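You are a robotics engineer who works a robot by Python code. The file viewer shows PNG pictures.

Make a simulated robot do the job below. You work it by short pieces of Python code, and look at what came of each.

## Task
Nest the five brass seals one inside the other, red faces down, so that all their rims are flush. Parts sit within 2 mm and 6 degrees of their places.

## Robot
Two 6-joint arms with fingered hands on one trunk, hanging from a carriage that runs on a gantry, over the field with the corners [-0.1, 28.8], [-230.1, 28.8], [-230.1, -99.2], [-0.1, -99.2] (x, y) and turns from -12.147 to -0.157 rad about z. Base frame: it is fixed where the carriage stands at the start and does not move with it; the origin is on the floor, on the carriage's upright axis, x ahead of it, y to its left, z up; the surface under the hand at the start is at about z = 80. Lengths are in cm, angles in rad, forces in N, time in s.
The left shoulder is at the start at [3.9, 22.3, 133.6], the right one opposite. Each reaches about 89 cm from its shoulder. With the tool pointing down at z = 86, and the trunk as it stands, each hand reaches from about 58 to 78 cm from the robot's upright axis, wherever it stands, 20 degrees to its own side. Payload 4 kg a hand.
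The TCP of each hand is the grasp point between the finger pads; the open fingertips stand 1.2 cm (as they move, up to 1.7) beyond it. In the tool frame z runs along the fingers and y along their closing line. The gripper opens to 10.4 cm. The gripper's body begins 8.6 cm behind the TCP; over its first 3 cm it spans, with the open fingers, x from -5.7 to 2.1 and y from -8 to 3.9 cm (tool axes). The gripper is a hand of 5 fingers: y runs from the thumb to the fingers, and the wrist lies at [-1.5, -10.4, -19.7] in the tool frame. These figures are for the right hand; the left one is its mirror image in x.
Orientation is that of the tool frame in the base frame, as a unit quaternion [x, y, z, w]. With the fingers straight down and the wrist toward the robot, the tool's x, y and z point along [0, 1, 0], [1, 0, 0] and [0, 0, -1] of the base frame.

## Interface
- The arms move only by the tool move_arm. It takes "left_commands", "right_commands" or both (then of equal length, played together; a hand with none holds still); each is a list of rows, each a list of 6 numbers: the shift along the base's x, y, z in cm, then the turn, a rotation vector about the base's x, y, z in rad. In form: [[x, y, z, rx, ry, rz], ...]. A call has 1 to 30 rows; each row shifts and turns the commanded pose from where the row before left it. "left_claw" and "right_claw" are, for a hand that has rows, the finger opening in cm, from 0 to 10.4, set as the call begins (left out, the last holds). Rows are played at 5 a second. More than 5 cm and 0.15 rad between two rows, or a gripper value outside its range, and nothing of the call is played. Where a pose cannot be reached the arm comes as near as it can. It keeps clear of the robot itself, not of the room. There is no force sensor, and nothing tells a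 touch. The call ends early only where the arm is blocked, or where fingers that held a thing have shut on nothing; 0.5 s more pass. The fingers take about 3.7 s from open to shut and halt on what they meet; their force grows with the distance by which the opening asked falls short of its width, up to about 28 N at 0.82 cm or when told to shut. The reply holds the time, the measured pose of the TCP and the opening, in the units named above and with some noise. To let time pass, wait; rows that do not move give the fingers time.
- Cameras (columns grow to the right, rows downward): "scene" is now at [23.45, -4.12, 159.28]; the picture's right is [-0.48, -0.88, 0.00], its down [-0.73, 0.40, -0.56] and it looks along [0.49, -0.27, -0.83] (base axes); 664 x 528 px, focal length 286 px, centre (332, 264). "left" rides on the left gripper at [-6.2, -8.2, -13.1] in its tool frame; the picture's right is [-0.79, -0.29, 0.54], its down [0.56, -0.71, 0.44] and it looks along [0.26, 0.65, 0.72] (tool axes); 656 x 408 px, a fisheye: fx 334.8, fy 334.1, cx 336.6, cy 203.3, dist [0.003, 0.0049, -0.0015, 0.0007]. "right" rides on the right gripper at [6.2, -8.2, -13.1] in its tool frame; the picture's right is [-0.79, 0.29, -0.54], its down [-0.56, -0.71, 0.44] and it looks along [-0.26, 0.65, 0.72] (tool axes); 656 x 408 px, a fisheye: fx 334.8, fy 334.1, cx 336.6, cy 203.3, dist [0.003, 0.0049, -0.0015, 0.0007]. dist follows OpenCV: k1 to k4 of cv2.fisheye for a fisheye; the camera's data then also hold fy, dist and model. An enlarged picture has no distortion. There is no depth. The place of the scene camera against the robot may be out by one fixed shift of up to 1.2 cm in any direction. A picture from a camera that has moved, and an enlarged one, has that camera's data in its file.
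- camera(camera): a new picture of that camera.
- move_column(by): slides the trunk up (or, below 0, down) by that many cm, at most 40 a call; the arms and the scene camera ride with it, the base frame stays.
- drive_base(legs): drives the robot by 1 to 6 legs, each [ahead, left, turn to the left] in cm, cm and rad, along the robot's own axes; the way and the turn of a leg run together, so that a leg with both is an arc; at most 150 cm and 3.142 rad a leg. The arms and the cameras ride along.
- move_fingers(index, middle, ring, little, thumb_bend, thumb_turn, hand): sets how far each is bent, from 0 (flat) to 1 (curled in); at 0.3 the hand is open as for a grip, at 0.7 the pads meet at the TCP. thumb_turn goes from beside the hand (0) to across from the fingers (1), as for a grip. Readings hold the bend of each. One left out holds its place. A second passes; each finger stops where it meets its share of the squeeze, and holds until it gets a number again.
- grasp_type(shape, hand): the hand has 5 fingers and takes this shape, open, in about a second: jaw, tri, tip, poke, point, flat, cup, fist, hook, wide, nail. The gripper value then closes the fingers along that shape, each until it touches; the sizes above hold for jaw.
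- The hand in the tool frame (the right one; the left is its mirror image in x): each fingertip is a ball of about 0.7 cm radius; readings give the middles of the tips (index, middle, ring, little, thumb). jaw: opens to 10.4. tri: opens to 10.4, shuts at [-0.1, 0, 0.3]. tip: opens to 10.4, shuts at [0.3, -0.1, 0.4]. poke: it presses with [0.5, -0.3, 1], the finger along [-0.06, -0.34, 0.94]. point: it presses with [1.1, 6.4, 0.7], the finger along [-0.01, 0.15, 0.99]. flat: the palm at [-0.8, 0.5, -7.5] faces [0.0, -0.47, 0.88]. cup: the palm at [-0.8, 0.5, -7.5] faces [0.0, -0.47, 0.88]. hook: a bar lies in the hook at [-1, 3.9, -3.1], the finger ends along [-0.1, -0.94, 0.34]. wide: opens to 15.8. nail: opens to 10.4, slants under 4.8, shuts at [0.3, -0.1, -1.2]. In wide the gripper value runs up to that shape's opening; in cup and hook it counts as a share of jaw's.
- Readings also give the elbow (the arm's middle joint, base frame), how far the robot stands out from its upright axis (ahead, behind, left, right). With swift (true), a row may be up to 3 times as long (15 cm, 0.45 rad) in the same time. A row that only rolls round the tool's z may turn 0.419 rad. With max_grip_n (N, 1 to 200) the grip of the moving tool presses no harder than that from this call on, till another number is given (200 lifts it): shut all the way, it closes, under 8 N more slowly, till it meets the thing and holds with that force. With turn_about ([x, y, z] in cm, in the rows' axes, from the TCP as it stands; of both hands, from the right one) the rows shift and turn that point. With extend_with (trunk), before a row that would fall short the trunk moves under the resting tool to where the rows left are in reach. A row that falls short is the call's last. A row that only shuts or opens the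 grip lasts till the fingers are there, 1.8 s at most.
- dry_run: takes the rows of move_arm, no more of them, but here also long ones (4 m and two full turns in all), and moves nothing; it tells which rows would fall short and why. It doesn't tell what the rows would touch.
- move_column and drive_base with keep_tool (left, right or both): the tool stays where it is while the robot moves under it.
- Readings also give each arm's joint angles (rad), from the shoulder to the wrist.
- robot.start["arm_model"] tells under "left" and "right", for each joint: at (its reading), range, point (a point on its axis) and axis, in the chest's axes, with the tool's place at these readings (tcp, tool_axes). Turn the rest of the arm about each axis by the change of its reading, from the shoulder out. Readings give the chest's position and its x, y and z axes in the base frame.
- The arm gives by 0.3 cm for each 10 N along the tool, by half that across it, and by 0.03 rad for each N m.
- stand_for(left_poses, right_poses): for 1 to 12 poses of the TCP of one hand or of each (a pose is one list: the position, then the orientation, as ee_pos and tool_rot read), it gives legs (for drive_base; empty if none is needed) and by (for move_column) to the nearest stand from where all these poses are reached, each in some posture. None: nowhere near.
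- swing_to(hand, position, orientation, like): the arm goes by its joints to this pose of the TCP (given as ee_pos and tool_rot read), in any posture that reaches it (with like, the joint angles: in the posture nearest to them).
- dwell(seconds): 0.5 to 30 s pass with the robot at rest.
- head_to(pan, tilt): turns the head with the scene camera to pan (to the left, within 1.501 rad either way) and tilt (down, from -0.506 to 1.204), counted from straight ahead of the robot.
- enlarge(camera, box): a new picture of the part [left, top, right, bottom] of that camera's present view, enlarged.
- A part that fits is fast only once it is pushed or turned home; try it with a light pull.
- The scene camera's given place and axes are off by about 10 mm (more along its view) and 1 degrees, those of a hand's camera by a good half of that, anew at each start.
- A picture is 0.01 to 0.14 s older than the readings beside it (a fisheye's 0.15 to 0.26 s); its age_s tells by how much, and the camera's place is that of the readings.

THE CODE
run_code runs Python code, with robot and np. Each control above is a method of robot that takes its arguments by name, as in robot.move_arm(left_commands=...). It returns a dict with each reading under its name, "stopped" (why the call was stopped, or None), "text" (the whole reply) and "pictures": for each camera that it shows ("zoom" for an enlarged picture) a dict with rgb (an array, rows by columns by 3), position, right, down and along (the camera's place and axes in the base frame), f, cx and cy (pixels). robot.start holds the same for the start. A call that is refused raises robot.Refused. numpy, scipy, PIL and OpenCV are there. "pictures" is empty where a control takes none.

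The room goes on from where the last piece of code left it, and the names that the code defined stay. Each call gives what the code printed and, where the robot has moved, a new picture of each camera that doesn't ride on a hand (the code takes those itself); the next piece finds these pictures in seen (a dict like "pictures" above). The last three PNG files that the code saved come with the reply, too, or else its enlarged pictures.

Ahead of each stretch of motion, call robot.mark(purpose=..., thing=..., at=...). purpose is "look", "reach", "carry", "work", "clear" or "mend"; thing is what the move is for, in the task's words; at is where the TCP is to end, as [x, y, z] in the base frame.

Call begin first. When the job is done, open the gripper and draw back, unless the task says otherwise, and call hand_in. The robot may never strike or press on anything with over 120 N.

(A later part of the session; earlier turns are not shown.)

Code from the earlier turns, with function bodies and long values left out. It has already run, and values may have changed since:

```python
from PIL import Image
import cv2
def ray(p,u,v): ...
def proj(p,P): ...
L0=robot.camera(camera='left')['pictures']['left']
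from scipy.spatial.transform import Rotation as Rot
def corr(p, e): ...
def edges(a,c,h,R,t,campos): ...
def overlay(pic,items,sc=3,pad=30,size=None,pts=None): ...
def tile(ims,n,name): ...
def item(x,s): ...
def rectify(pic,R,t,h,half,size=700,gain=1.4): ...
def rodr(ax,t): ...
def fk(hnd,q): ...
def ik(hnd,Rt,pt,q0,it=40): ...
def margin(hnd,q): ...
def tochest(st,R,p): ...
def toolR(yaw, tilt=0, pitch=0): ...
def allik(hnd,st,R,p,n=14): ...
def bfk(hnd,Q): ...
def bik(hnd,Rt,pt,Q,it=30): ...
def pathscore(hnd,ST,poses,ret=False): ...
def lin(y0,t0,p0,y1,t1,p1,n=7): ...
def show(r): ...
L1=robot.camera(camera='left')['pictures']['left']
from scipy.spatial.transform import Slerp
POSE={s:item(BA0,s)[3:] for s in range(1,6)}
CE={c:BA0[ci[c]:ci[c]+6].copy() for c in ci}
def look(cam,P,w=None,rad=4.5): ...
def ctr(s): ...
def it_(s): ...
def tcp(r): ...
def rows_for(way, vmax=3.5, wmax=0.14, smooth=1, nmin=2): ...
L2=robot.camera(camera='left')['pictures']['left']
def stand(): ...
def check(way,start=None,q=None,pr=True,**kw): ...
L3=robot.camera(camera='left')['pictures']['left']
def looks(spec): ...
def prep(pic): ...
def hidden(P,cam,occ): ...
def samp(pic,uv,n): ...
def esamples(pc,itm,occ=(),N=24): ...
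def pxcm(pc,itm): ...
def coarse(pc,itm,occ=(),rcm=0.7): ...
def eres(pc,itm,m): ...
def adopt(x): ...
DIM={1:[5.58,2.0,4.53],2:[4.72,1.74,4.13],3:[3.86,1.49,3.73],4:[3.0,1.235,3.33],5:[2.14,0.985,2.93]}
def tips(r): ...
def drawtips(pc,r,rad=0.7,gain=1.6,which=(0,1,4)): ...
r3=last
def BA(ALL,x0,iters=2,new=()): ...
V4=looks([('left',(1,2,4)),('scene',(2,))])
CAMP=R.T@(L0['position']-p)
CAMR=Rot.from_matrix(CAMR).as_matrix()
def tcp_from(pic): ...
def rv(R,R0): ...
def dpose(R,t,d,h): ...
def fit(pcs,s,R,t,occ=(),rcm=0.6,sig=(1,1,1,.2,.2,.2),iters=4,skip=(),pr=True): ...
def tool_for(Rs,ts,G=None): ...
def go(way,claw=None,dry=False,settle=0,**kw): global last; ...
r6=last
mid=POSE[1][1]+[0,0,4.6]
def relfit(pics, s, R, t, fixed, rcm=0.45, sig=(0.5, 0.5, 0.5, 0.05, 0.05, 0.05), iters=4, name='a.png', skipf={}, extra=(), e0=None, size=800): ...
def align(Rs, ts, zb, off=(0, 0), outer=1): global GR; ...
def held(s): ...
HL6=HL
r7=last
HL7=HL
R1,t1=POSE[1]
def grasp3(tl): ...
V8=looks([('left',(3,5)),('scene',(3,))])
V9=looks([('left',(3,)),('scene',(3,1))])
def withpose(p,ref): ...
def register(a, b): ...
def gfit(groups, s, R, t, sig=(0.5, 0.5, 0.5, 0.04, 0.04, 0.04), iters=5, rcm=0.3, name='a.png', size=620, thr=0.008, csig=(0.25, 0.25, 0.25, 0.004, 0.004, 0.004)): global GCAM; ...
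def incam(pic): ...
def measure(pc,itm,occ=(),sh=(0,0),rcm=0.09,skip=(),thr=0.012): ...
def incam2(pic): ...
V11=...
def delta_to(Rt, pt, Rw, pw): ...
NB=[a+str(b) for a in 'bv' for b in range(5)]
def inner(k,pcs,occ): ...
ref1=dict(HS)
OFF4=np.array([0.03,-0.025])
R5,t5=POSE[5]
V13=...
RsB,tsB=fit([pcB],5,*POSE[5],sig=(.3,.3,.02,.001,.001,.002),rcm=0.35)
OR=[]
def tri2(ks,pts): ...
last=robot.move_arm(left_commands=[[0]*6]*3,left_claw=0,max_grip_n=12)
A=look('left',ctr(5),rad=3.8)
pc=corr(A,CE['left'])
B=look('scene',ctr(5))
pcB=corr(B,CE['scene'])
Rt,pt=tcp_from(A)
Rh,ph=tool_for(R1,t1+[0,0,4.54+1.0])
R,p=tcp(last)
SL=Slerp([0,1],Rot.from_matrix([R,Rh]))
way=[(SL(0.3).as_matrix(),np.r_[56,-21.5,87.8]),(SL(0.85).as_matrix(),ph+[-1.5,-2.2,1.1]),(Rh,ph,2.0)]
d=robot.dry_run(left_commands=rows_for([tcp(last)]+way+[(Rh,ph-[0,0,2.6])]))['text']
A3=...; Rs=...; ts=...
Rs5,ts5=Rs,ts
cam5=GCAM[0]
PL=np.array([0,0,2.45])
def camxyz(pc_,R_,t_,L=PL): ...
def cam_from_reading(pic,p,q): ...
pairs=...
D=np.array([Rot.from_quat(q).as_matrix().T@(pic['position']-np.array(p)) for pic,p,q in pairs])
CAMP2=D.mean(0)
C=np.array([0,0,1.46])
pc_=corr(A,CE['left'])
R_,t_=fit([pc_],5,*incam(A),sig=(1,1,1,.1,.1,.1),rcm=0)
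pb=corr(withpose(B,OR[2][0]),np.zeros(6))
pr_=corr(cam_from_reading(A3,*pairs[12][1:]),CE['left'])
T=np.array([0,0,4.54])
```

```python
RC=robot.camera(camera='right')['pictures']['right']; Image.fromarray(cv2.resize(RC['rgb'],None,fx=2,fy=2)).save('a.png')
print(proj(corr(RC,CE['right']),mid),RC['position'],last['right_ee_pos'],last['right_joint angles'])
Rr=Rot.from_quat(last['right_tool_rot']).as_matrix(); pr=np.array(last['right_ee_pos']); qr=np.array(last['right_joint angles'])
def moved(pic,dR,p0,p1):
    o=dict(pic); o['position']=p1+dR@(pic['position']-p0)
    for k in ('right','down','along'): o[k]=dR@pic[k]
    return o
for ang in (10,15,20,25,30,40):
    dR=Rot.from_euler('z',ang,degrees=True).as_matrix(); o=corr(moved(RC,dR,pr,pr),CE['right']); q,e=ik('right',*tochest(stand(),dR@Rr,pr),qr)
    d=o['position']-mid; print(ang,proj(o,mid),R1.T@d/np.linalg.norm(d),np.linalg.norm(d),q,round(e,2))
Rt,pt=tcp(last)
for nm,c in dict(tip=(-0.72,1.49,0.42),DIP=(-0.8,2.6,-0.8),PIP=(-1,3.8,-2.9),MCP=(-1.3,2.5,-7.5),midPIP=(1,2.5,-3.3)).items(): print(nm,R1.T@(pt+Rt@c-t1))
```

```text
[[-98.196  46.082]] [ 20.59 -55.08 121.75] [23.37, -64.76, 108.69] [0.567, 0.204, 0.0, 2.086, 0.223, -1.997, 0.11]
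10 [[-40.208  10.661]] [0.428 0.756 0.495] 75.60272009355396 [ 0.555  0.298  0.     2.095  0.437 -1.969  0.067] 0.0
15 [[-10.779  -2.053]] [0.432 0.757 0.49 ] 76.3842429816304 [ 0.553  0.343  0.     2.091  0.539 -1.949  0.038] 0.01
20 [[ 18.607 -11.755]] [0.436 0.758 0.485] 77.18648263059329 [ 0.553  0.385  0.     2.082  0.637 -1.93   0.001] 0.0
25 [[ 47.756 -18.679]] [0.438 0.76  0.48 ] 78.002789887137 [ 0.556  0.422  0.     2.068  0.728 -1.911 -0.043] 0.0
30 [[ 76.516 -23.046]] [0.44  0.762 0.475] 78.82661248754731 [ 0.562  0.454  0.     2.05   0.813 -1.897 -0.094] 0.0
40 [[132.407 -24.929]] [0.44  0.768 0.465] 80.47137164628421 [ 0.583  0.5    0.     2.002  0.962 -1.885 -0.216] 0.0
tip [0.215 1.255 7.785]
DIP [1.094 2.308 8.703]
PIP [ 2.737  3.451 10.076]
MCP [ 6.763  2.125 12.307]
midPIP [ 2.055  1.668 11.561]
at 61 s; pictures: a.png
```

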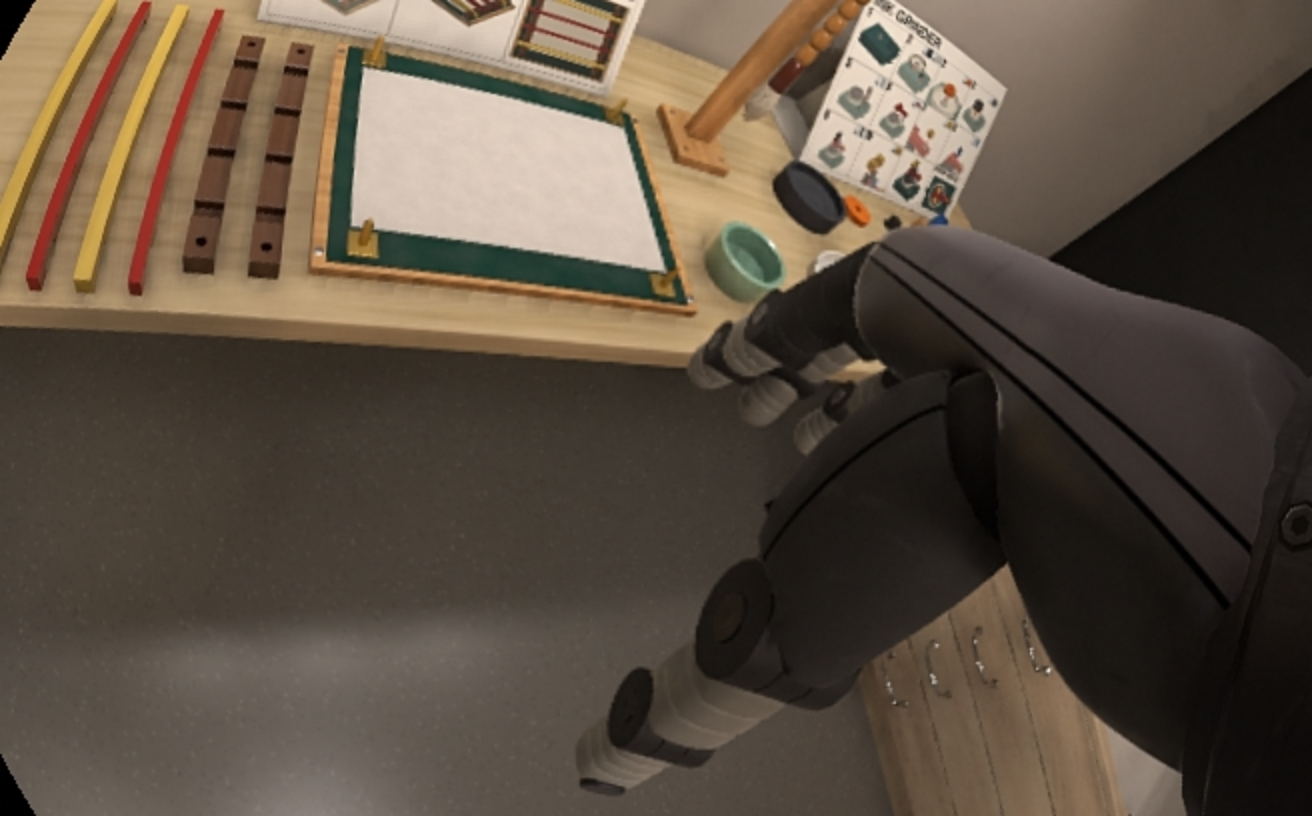

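```python
pcR=corr(RC,CE['right']); o,d0=ray(pcR,110,95); d1=(mid-o)/np.linalg.norm(mid-o)
ax=np.cross(d0,d1); ang=np.arcsin(np.linalg.norm(ax)); rvR=ax/np.linalg.norm(ax)*ang; dR=Rot.from_rotvec(rvR).as_matrix()
wr=pr+Rr@[-1.5,-10.4,-19.7]; pr1=wr+dR@(pr-wr)
o=corr(moved(RC,dR,pr,pr1),CE['right']); q,e=ik('right',*tochest(stand(),dR@Rr,pr1),qr); d=o['position']-mid
print(np.degrees(ang),pr1,proj(o,mid),R1.T@d/np.linalg.norm(d),np.linalg.norm(d),q,e)
wayR=[(Rot.from_rotvec(rvR*s).as_matrix()@Rr,wr+Rot.from_rotvec(rvR*s).as_matrix()@(pr-wr)) for s in (0,.33,.66,1)]
rowsR=rows_for(wayR)
u=(ts5-cam5['position']); u/=np.linalg.norm(u)
tgt=align(Rs5,ts5-0.1*u,4.54+0.4,off=OFF4)
rowsL=rows_for([tcp(last),tgt],nmin=len(rowsR)); print(len(rowsL),len(rowsR),np.sum(rowsL,0))
print(robot.dry_run(left_commands=rowsL,right_commands=rowsR)['text'])
```

```text
35.004472495838364 [ 24.648 -51.926 110.316] [[136.7   102.252]] [0.457 0.7   0.548] 75.36633436256636 [ 0.529  0.361  0.     2.221  1.09  -2.007  0.489] 0.6252579076302313
6 6 [ 0.185 -0.33  -0.308  0.031 -0.045 -0.049]
right hand would fall short: row 1, 2, 3, 4 (row 1: joint 5 at its end (1 is at the shoulder); short by 0.6 cm and 0.017 rad; another posture of the arm reaches the last pose; with extend_with the robot looks for a place from which the rows are in reach)
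left fingertips at the last pose, as now bent (base frame): [[64.3, -9.7, 87.6], [60.7, -6.5, 92.2], [61.2, -6.1, 94.0], [61.9, -5.6, 95.4], [65.2, -6.7, 87.5]]
right fingertips at the last pose, as now bent (base frame): [[30.7, -52.0, 110.0], [30.3, -53.8, 109.0], [29.8, -55.8, 108.4], [28.9, -58.6, 109.1], [19.0, -50.6, 110.7]]
at 61 s; pictures: scene
```

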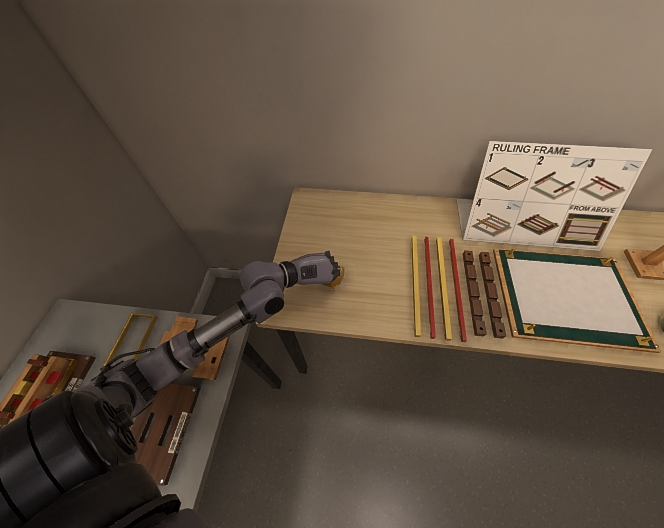

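```python
wayR=[(Rot.from_rotvec(rvR*s).as_matrix()@Rr,wr+Rot.from_rotvec(rvR*s).as_matrix()@(pr-wr)+s*np.array([2,0,-8.])) for s in (0,.33,.66,1)]
rowsR=rows_for(wayR); rowsL=rows_for([tcp(last),tgt],nmin=len(rowsR))
o=corr(moved(RC,dR,pr,wayR[-1][1]),CE['right']); print(proj(o,mid))
d=robot.dry_run(left_commands=rowsL,right_commands=rowsR)['text']; print(d)
if 'every row is in reach' in d:
    Rt,pt=tcp_from(cam5); GC=(Rt.T@Rs5,Rt.T@(ts5-pt))
    robot.mark(purpose='look',thing='smallest brass seal over the nest, from the side',at=wayR[-1][1].tolist())
    last=robot.move_arm(left_commands=rowsL+[[0]*6]*2,right_commands=rowsR+[[0]*6]*2); show(last); print('out of reach' in last['text']); held(5)
    A3=look('left',ctr(5),rad=3.4); A1=look('left',ctr(1),rad=5.0); HR=look('right',mid,w=100)
    Image.fromarray(overlay(corr(HR,CE['right']),[it_(1),it_(5)],size=900,pad=50)).save('b.png')
```

```text
[[121.194  77.012]]
every row is in reach
left fingertips at the last pose, as now bent (base frame): [[64.3, -9.7, 87.6], [60.7, -6.5, 92.2], [61.2, -6.1, 94.0], [61.9, -5.6, 95.4], [65.2, -6.7, 87.5]]
right fingertips at the last pose, as now bent (base frame): [[32.7, -52.0, 102.0], [32.3, -53.8, 101.0], [31.8, -55.8, 100.4], [30.9, -58.7, 101.1], [21.0, -50.7, 102.7]]
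{'stopped': None, 'time': 63.2, 'left_ee_pos': [64.69, -8.39, 88.13], 'left_tool_rot': [0.886, -0.041, 0.444, 0.126], 'left_grip_width': 1.85, 'left_shape': 'tip', 'left_bend': [0.65, 1.0, 1.0, 1.0, 0.63, 1.0], 'left_fingertips': [[-0.72, 1.49, 0.42], [1.02, -0.25, -5.86], [2.67, -0.38, -6.58], [4.25, -0.68, -6.92], [-0.03, -1.74, 0.32]], 'left_joint angles': [-0.209, 0.606, 0.0, 1.918, 0.935, -0.459, -1.384], 'chest position': [-0.37, -8.0, 129.2], 'robot x, y, heading': [-0.19, -8.03, -0.638]}
False
at 63 s; pictures: scene, b.png
```

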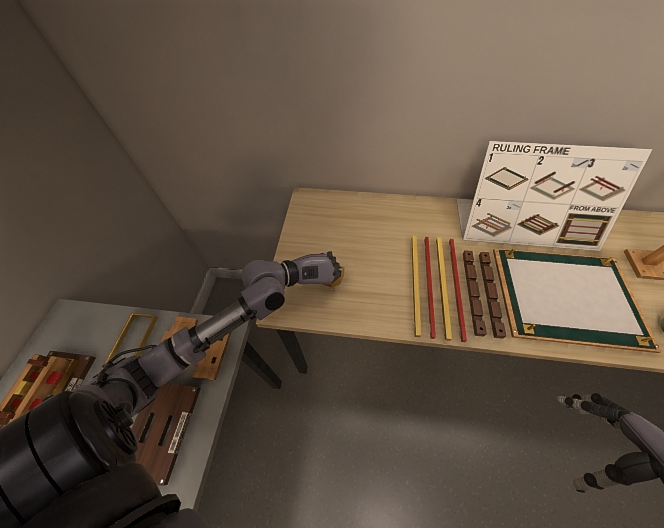

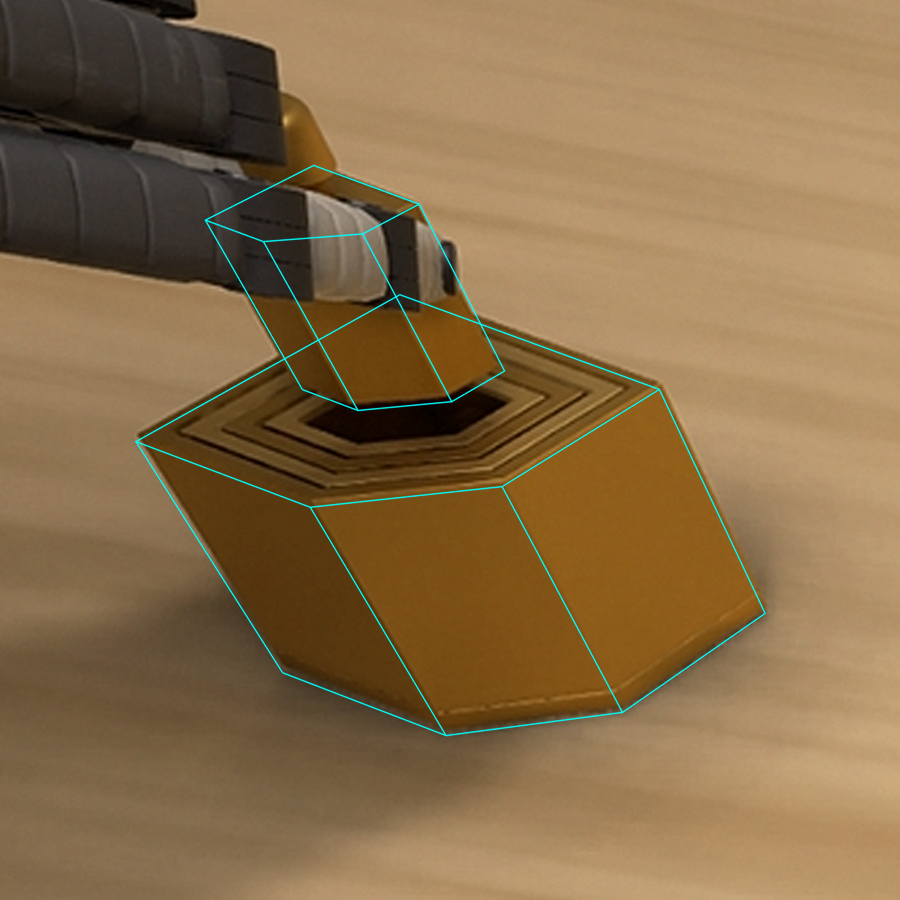

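```python
TOPS=('t0','t1','t2','t3','t4')
Rs,ts=gfit([('left',[(A3,5,(),0),(A1,1,(),0.3)]),('right',[(HR,1,(),0.25),(HR,5,TOPS,0.2)])],5,*incam2(A3),size=750,sig=(.5,.5,.5,.1,.1,.1))
```

```text
rms 0.93 sd [0.017 0.015 0.016 0.479 0.495 0.615]
cams [[ 0.104 -0.082  0.058 -0.    -0.001  0.   ]
 [ 0.035  0.164  0.086  0.001 -0.001 -0.   ]]
0 5 {'b0': 0.4, 'v0': 0.3, 't1': 1.0, 'b1': 1.3, 'v1': 2.6, 't2': 0.5, 'b2': 0.4, 'v2': 2.5, 'v3': 0.1}
0 1 {'t0': 0.6, 'b0': 0.6, 'v0': 0.2, 't1': 1.4, 'b1': 0.1, 'v1': 2.1, 'b2': 1.0, 'v2': 0.4, 't3': 0.0, 'v3': 0.3, 't4': 0.5}
1 1 {'t0': 0.7, 'b1': 0.4, 'v1': 0.5, 't2': 0.8, 'b2': 2.7, 'v2': 0.1, 't3': 0.9, 'b3': 4.1, 'v3': 0.5, 't4': 0.1, 'v4': 0.5}
1 5 {'b1': 0.6, 'v1': 0.1, 'b2': 0.5, 'v2': 0.1, 'b3': 0.4, 'v3': 1.3, 'v4': 1.1}
bottom centre rel. to outer seal [-0.192 -0.009  5.043] rot [-0.295 -0.023 -0.681]
at 63 s; pictures: a.png
```

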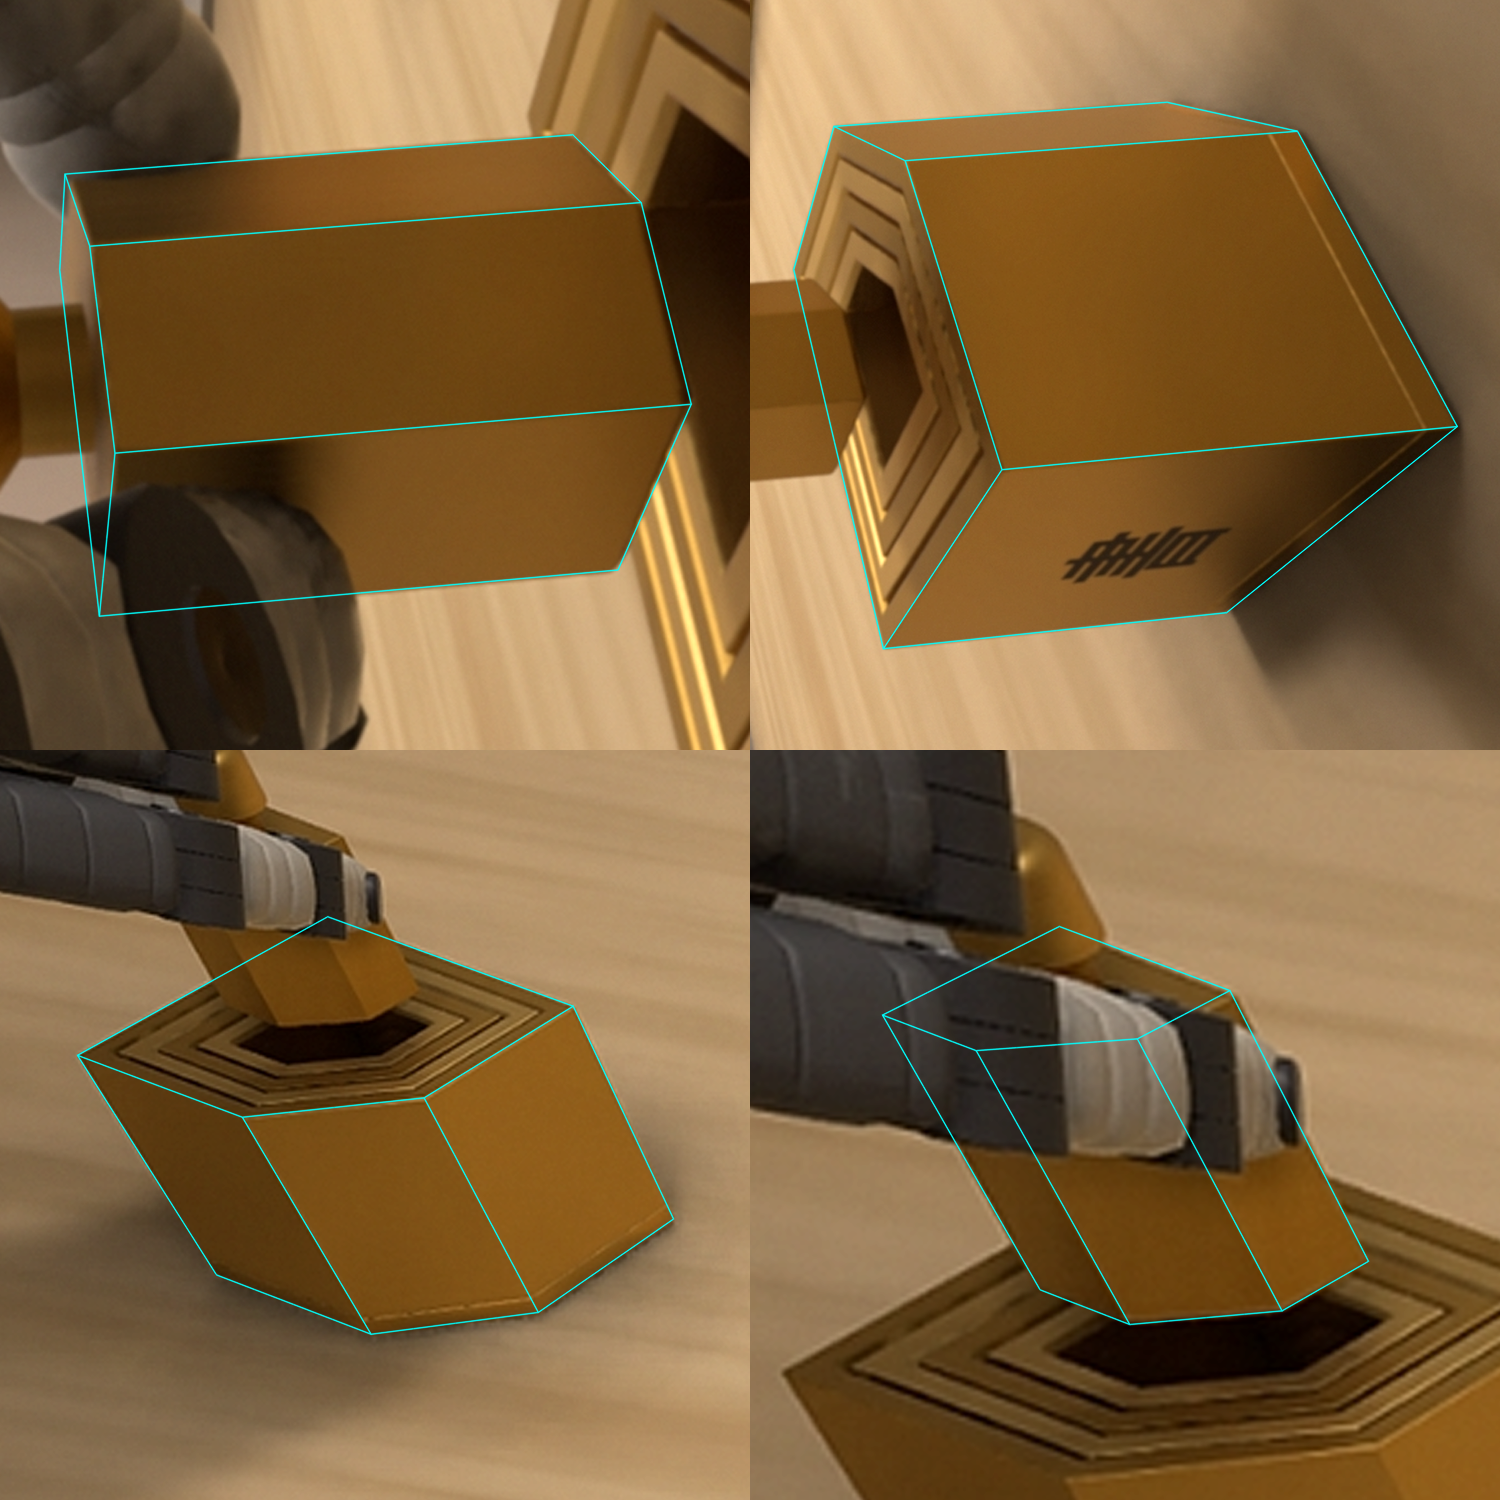

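```python
robot.mark(purpose='carry',thing='smallest brass seal, into the fourth',at=[64.45,-8.3,86.0])
Rt,pt=tcp_from(GCAM[0]); GC=(Rt.T@Rs,Rt.T@(ts-pt))
go([align(R1,ts,4.54+0.2,off=OFF4)],settle=1); held(5)
A3=look('left',ctr(5),rad=3.4); A1=look('left',ctr(1),rad=5.0); HR=look('right',mid,w=100)
Rs,ts=gfit([('left',[(A3,5,(),0),(A1,1,(),0.3)]),('right',[(HR,1,(),0.25),(HR,5,TOPS,0.2)])],5,*incam2(A3),size=650,sig=(.5,.5,.5,.1,.1,.1))
```

```text
{'stopped': None, 'time': 64.0, 'left_ee_pos': [64.45, -8.19, 87.89], 'left_tool_rot': [0.886, -0.041, 0.444, 0.126], 'left_grip_width': 1.85, 'left_shape': 'tip', 'left_bend': [0.65, 1.0, 1.0, 1.0, 0.63, 1.0], 'left_fingertips': [[-0.72, 1.49, 0.42], [1.02, -0.25, -5.86], [2.67, -0.38, -6.58], [4.25, -0.68, -6.92], [-0.03, -1.74, 0.32]], 'left_joint angles': [-0.213, 0.599, 0.0, 1.916, 0.937, -0.456, -1.393], 'chest position': [-0.36, -7.99, 129.2], 'robot x, y, heading': [-0.19, -8.03, -0.638]}
rows 3 err [-0.029  0.127  0.063] [ 0.  0. -0.]
rms 0.86 sd [0.018 0.016 0.015 0.506 0.557 0.516]
cams [[-0.043  0.003 -0.025  0.    -0.001 -0.003]
 [ 0.091  0.117  0.098  0.001 -0.002  0.   ]]
0 5 {'b0': 0.7, 'v0': 0.4, 't1': 0.3, 'b1': 1.5, 'v1': 2.8, 't2': 0.5, 'b2': 1.1, 'v2': 2.8, 'v3': 0.3, 't4': 0.5}
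0 1 {'t0': 0.4, 'b0': 0.6, 'v0': 0.5, 't1': 0.4, 'b1': 0.3, 'v1': 2.0, 'b2': 0.5, 'v2': 0.3, 't3': 0.4, 'v3': 0.5}
1 1 {'t0': 0.6, 'b1': 0.3, 'v1': 0.3, 't2': 0.4, 'b2': 1.7, 'v2': 0.1, 't3': 0.9, 'b3': 3.7, 'v3': 0.5, 't4': 0.6, 'v4': 0.0}
1 5 {'b1': 0.2, 'v1': 0.3, 'b2': 0.4, 'v2': 0.7, 'b3': 0.5, 'v3': 2.3}
bottom centre rel. to outer seal [-0.006  0.078  4.747] rot [-0.069  0.115 -0.906]
at 64 s; pictures: scene, a.png
```

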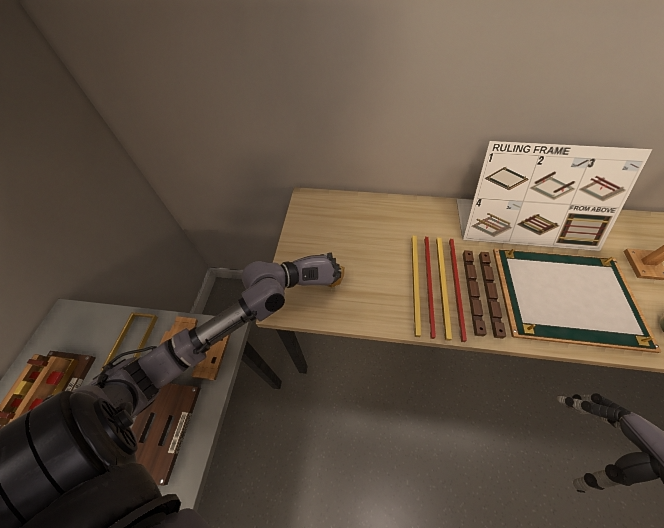

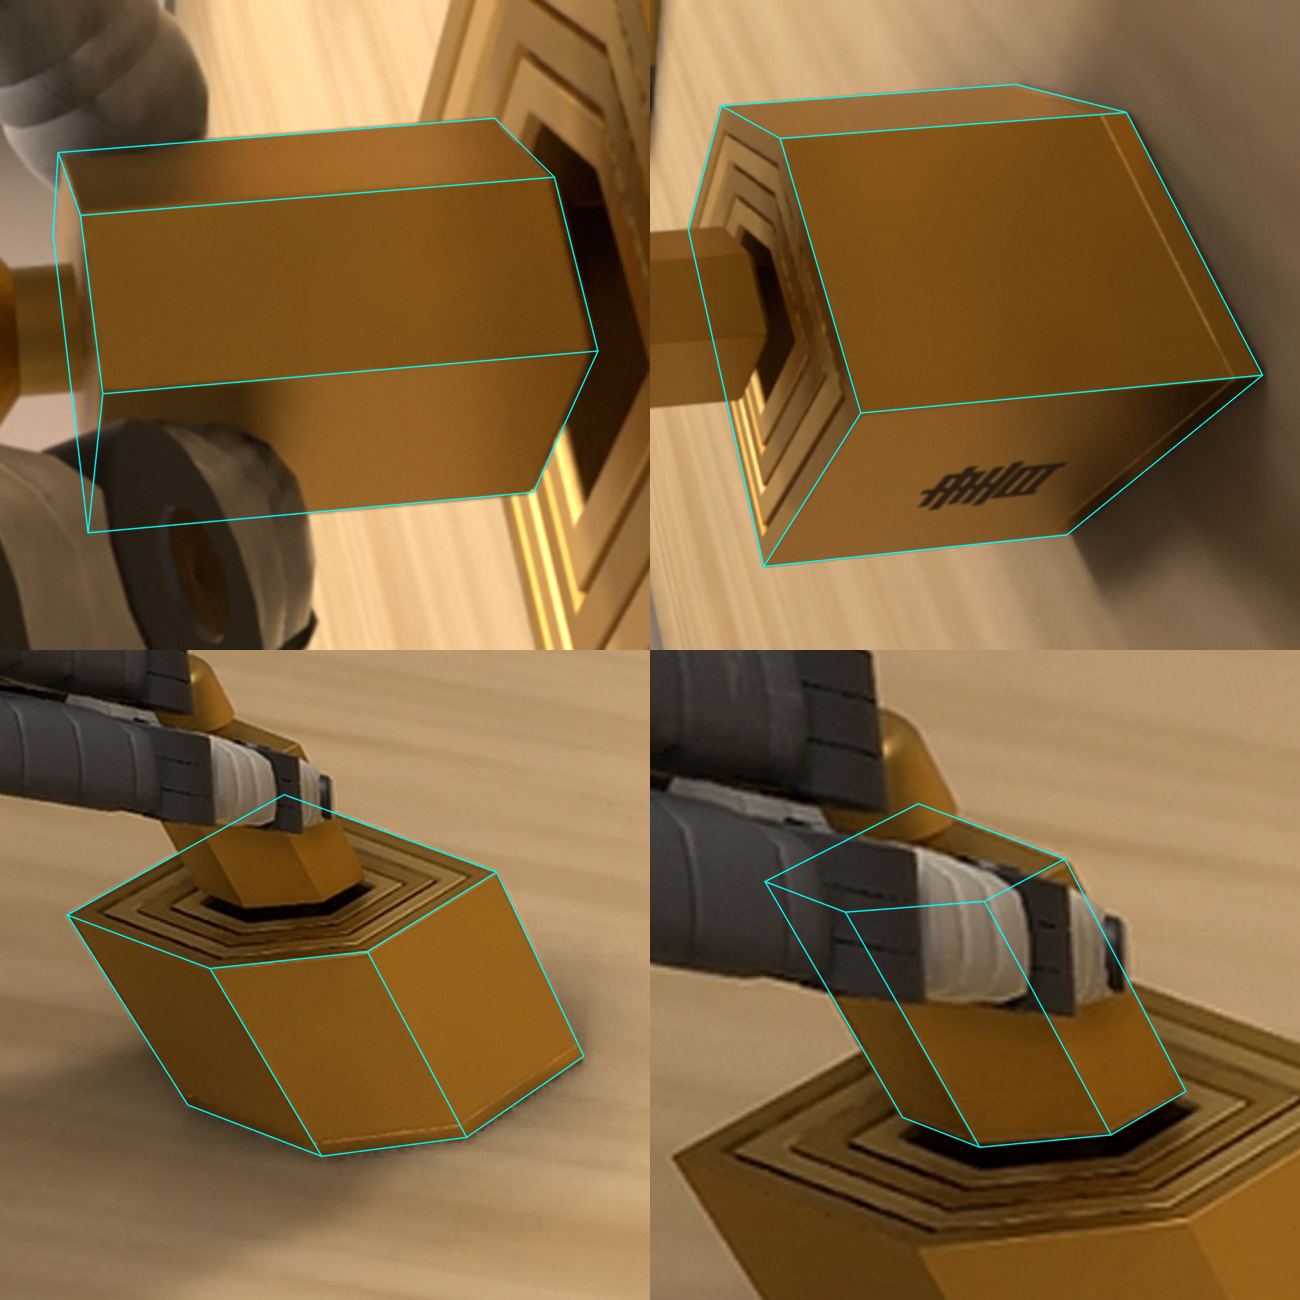

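```python
def meas5(size=650):
    global A3,A1,HR,GC
    held(5); A3=look('left',ctr(5),rad=3.4); A1=look('left',ctr(1),rad=5.0); HR=look('right',mid,w=100)
    Rs,ts=gfit([('left',[(A3,5,(),0),(A1,1,(),0.3)]),('right',[(HR,1,(),0.25),(HR,5,TOPS,0.15)])],5,*incam2(A3),size=size,sig=(.5,.5,.5,.05,.05,.05))
    Rt,pt=tcp_from(GCAM[0]); G=(Rt.T@Rs,Rt.T@(ts-pt)); print('shift in hand',G[1]-GC[1],rv(G[0],GC[0])); GC=G
    return Rs,ts
go([align(R1,ts,4.54+0.08,off=OFF4+[0,0.02])]) 
Rs,ts=meas5()
```

```text
{'stopped': None, 'time': 64.5, 'left_ee_pos': [64.6, -8.12, 87.74], 'left_tool_rot': [0.886, -0.041, 0.444, 0.126], 'left_grip_width': 1.85, 'left_shape': 'tip', 'left_bend': [0.65, 1.0, 1.0, 1.0, 0.63, 1.0], 'left_fingertips': [[-0.72, 1.49, 0.42], [1.02, -0.25, -5.86], [2.67, -0.38, -6.58], [4.25, -0.68, -6.92], [-0.03, -1.74, 0.32]], 'left_joint angles': [-0.216, 0.6, 0.0, 1.913, 0.942, -0.452, -1.398], 'chest position': [-0.37, -7.99, 129.2], 'robot x, y, heading': [-0.19, -8.03, -0.638]}
rows 2 err [ 0.163 -0.02  -0.023] [ 0.  0. -0.]
rms 1.17 sd [0.019 0.017 0.016 0.549 0.658 0.586]
cams [[ 0.005 -0.088  0.046  0.001 -0.002 -0.003]
 [ 0.109  0.174  0.035  0.001 -0.001 -0.   ]]
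0 5 {'t0': 1.3, 'b0': 1.1, 'v0': 0.6, 't1': 0.1, 'b1': 0.6, 'v1': 1.7, 't2': 0.5, 'b2': 1.0, 'v2': 2.3, 'v3': 0.3, 't4': 0.8}
0 1 {'t0': 0.7, 'b0': 0.5, 'v0': 0.4, 't1': 0.2, 'b1': 0.3, 'v1': 2.8, 'b2': 0.4, 'v2': 0.1, 't3': 0.6, 'v3': 0.4, 't4': 2.5}
1 1 {'t0': 0.6, 't1': 4.2, 'b1': 0.2, 'v1': 0.2, 't2': 0.4, 'b2': 1.9, 'v2': 0.3, 't3': 1.0, 'b3': 3.8, 'v3': 2.0, 't4': 0.5, 'v4': 0.4}
1 5 {'b1': 0.5, 'v1': 1.8, 'b2': 1.1, 'v2': 0.7, 'b3': 0.3, 'v3': 2.8}
bottom centre rel. to outer seal [0.007 0.068 4.684] rot [ 0.185  0.797 -0.687]
shift in hand [0.015 0.022 0.033] [-0.371  0.716 -0.304]
at 65 s; pictures: scene, a.png
```

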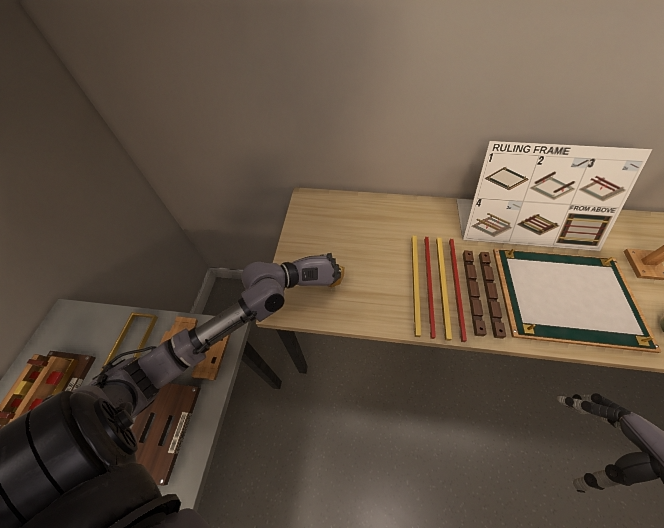

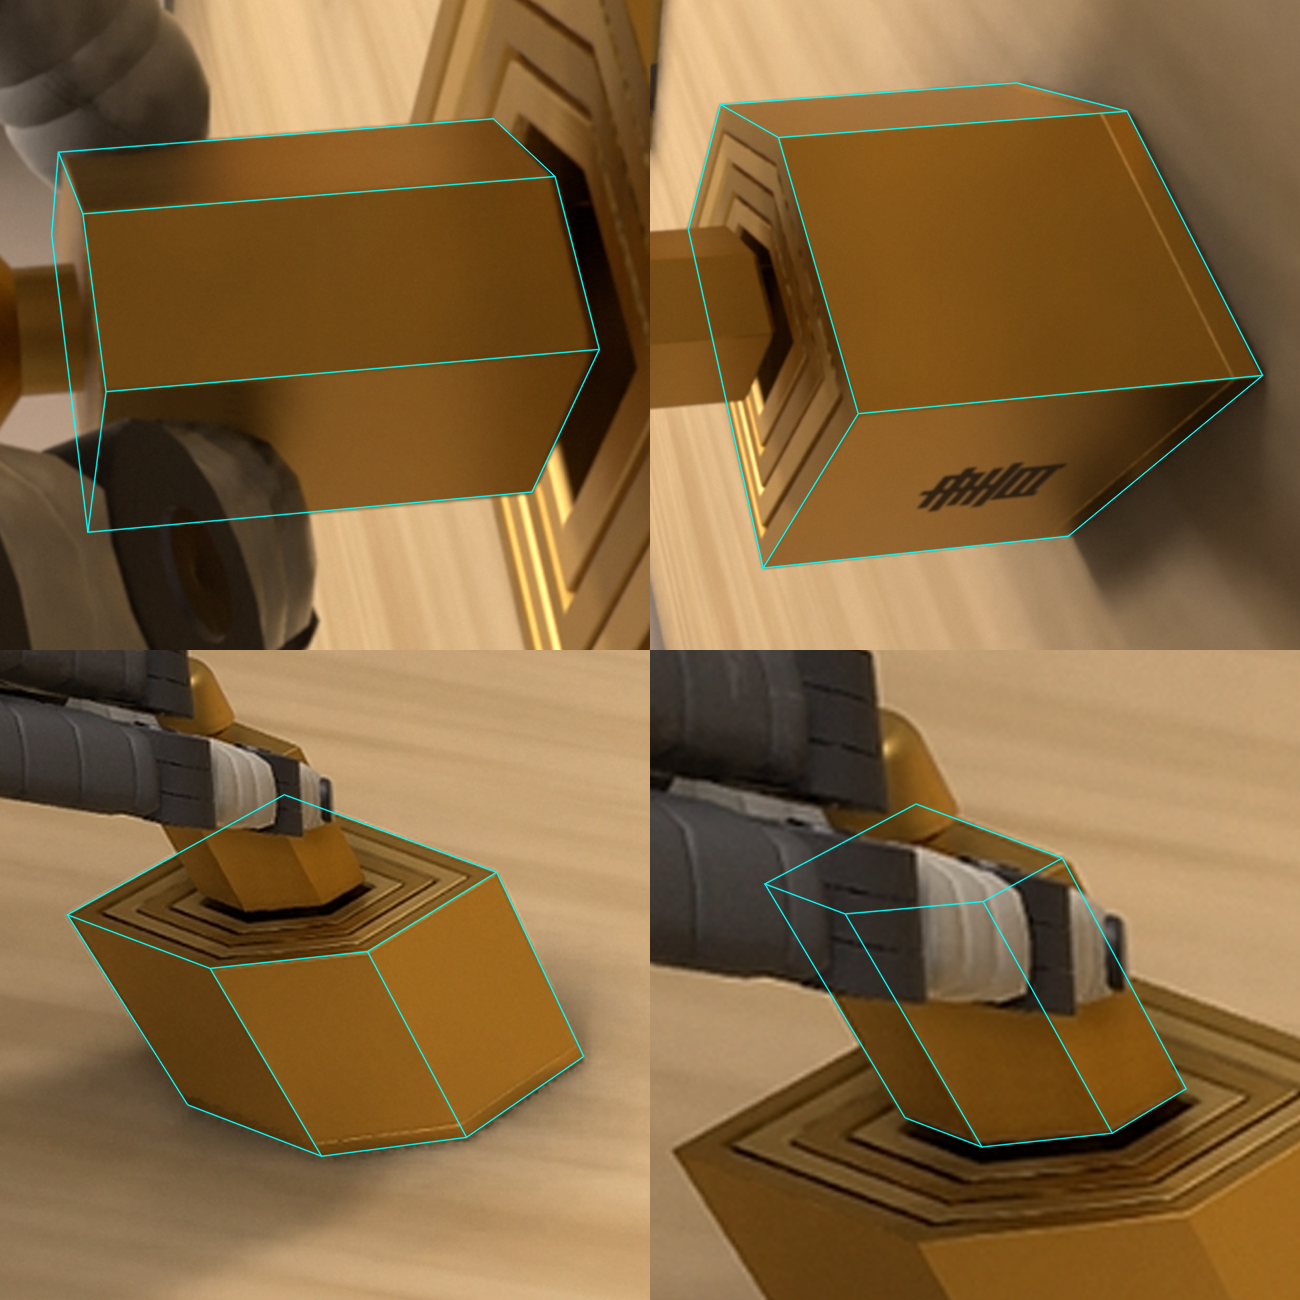

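```python
align(Rs,ts,4.5)
dv=R1@[0.01,-0.095,0]
last=robot.move_arm(left_commands=[np.r_[dv,0,0,0].tolist(),[0,0,-0.1,0,0,0],[0,0,-0.15,0,0,0],[0,0,-0.2,0,0,0]]); show(last)
Rs,ts=meas5()
```

```text
{'stopped': None, 'time': 65.8, 'left_ee_pos': [64.56, -8.1, 87.28], 'left_tool_rot': [0.886, -0.041, 0.444, 0.126], 'left_grip_width': 1.82, 'left_shape': 'tip', 'left_bend': [0.65, 1.0, 1.0, 1.0, 0.63, 1.0], 'left_fingertips': [[-0.72, 1.49, 0.42], [1.02, -0.25, -5.86], [2.67, -0.38, -6.58], [4.25, -0.68, -6.92], [-0.15, -1.56, 0.27]], 'left_joint angles': [-0.216, 0.599, 0.0, 1.904, 0.96, -0.445, -1.419], 'chest position': [-0.37, -8.0, 129.2], 'robot x, y, heading': [-0.19, -8.04, -0.638]}
rms 0.57 sd [0.017 0.016 0.027 0.542 0.657 0.561]
cams [[ 0.101 -0.123  0.023 -0.    -0.    -0.001]
 [ 0.069  0.088  0.046  0.     0.002 -0.004]]
0 5 {'v0': 0.7, 't1': 0.3, 'v1': 0.3, 't2': 0.2, 'v2': 0.8, 'v3': 0.5}
0 1 {'t0': 1.6, 'b0': 1.2, 'v0': 0.8, 't1': 0.7, 'b1': 0.3, 'v1': 2.6, 'b2': 0.3, 'v2': 0.4, 't3': 0.3, 'v3': 0.4}
1 1 {'v1': 0.1, 'b2': 0.9, 'v2': 0.3, 't3': 0.2, 'b3': 1.2, 'v3': 0.6, 'v4': 0.2}
1 5 {'v1': 0.5, 'v2': 0.1, 'v4': 0.7}
bottom centre rel. to outer seal [ 0.063 -0.067  4.167] rot [-0.046 -0.832 -0.299]
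shift in hand [-0.06  -0.008 -0.014] [ 0.72  -1.396 -0.067]
at 66 s; pictures: scene, a.png
```

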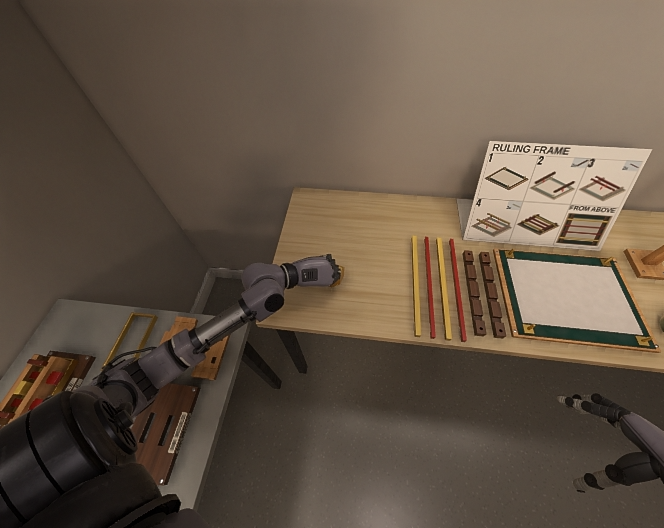

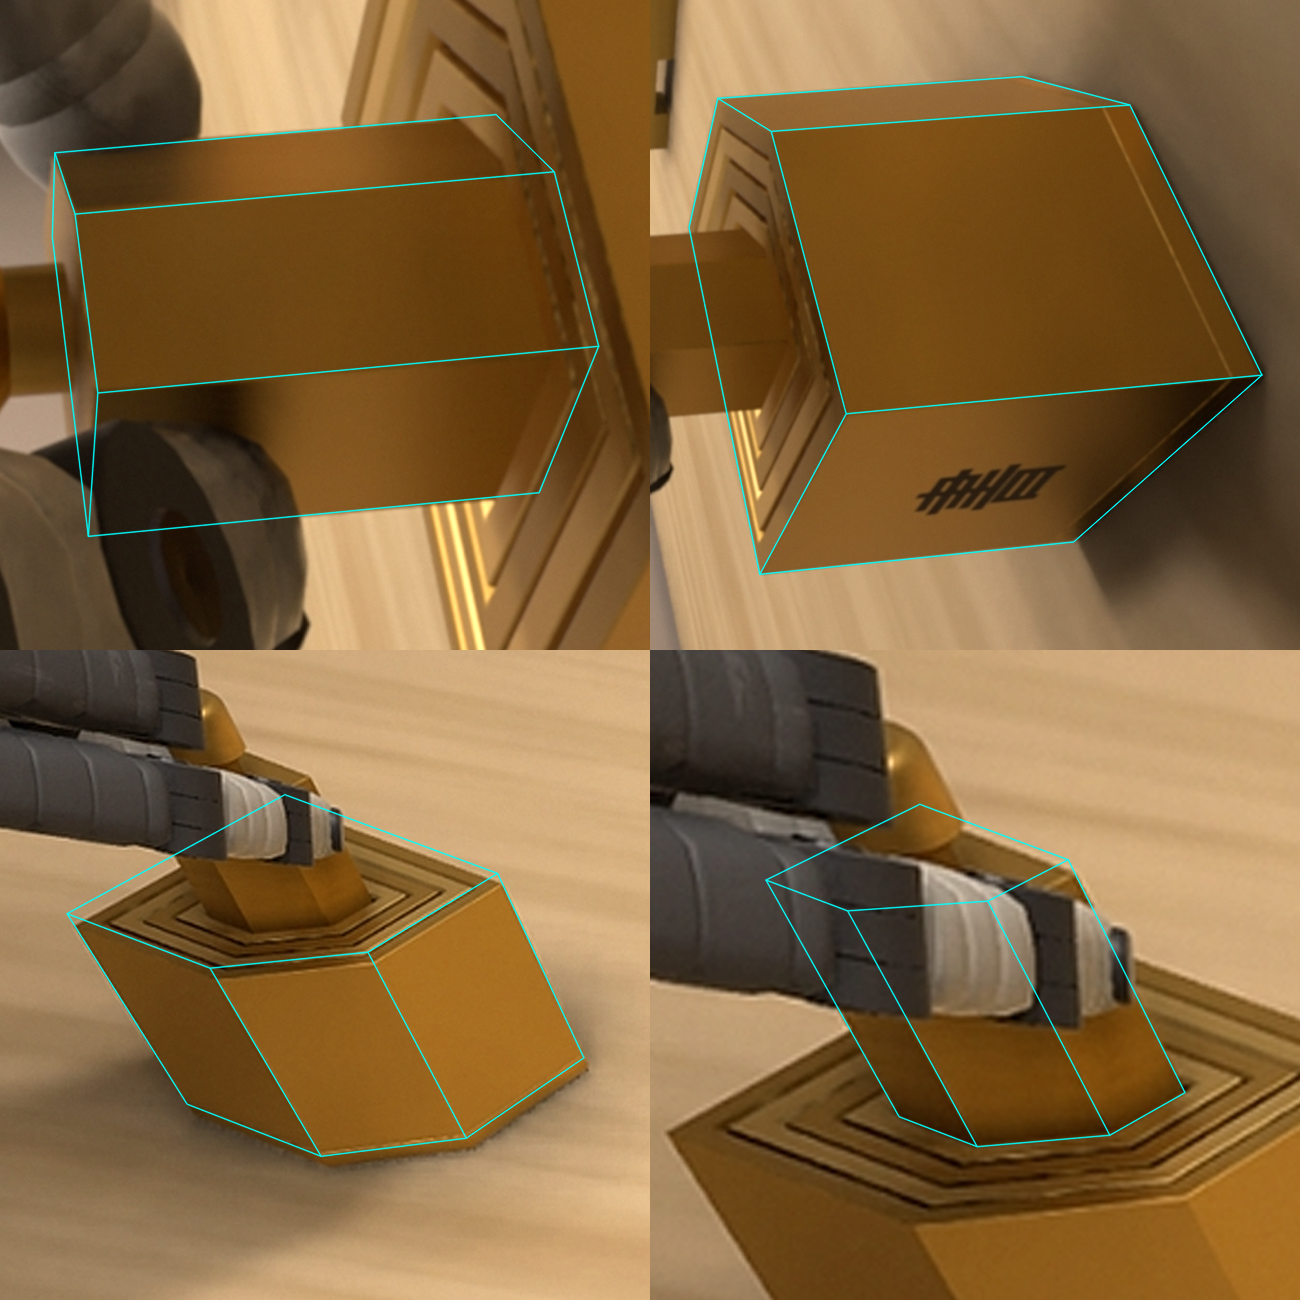

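```python
R,p=tcp(last); go([(R,p+[0,-0.02,-1.0])],vmax=0.45)
Rs,ts=meas5(550)
```

```text
{'stopped': None, 'time': 66.8, 'left_ee_pos': [64.47, -8.15, 86.26], 'left_tool_rot': [0.886, -0.041, 0.444, 0.126], 'left_grip_width': 1.83, 'left_shape': 'tip', 'left_bend': [0.65, 1.0, 1.0, 1.0, 0.63, 1.0], 'left_fingertips': [[-0.72, 1.49, 0.42], [1.02, -0.25, -5.86], [2.67, -0.38, -6.58], [4.25, -0.68, -6.92], [-0.15, -1.56, 0.27]], 'left_joint angles': [-0.211, 0.583, 0.0, 1.878, 0.993, -0.44, -1.471], 'chest position': [-0.37, -8.0, 129.2], 'robot x, y, heading': [-0.19, -8.03, -0.638]}
rows 4 err [-0.09 -0.03 -0.02] [0. 0. 0.]
rms 0.85 sd [0.026 0.023 0.043 1.178 1.525 0.572]
cams [[-0.101 -0.099 -0.069 -0.001 -0.002 -0.   ]
 [ 0.151  0.059  0.017 -0.    -0.002 -0.   ]]
0 5 {'v0': 0.3, 't1': 0.3, 'v1': 0.2, 't2': 0.3, 'v2': 0.7, 'v3': 0.3}
0 1 {'b0': 2.9, 'v0': 0.3, 't1': 0.4, 'b1': 0.8, 'b2': 0.4, 'v2': 0.2, 't3': 0.4, 'v3': 0.2, 't4': 1.6}
1 1 {'t0': 0.3, 't1': 0.1, 'b1': 1.0, 'v1': 0.5, 't2': 1.1, 'b2': 0.9, 'v2': 0.0, 't3': 1.6, 'b3': 2.9, 'v3': 0.5, 't4': 0.1, 'v4': 0.5}
1 5 {'v2': 1.1, 'v4': 3.2}
bottom centre rel. to outer seal [ 0.076 -0.04   3.306] rot [ 0.728 -0.471 -0.03 ]
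shift in hand [0.006 0.035 0.005] [-0.303  0.182 -0.836]
at 67 s; pictures: scene, a.png
```

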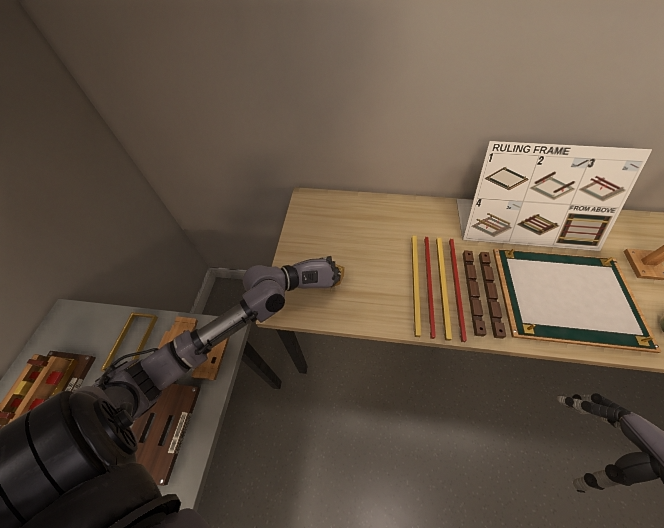

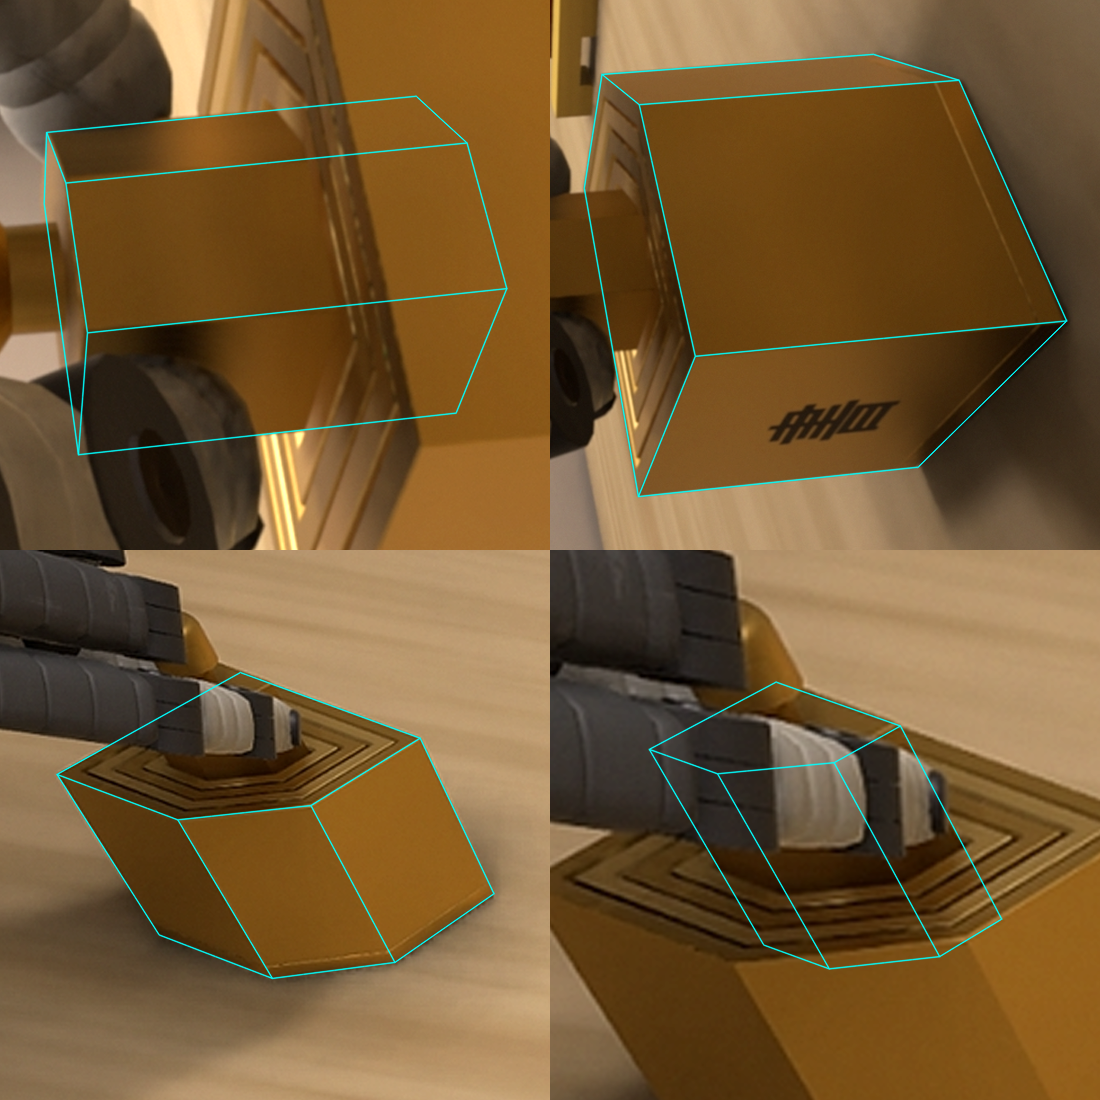

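```python
R,p=tcp(last)
robot.mark(purpose='clear',thing='smallest brass seal',at=[58,0,97])
last=robot.move_arm(left_commands=[[0]*6,[0,0,0.05,0,0,0],[0,0,0.15,0,0,0]],left_claw=4.0); show(last)
A1=look('left',mid,rad=4.5); HR=look('right',mid,w=100)
tile([overlay(corr(A1,CE['left']),[it_(1)],size=800,pad=110),overlay(corr(HR,CE['right']),[it_(1)],size=800,pad=50)],2,'a.png')
```

```text
{'stopped': None, 'time': 68.9, 'left_ee_pos': [64.53, -7.96, 86.31], 'left_tool_rot': [0.886, -0.041, 0.444, 0.126], 'left_grip_width': 4.05, 'left_shape': 'tip', 'left_bend': [0.55, 0.93, 0.95, 0.96, 0.54, 1.0], 'left_fingertips': [[-0.78, 2.6, 0.42], [1.03, -0.35, -4.69], [2.62, -0.67, -5.48], [4.23, -1.02, -6.17], [0.0, -2.72, 0.31]], 'left_joint angles': [-0.215, 0.588, 0.0, 1.881, 0.991, -0.438, -1.464], 'chest position': [-0.36, -7.99, 129.2], 'robot x, y, heading': [-0.19, -8.03, -0.638]}
at 69 s; pictures: scene, a.png
```

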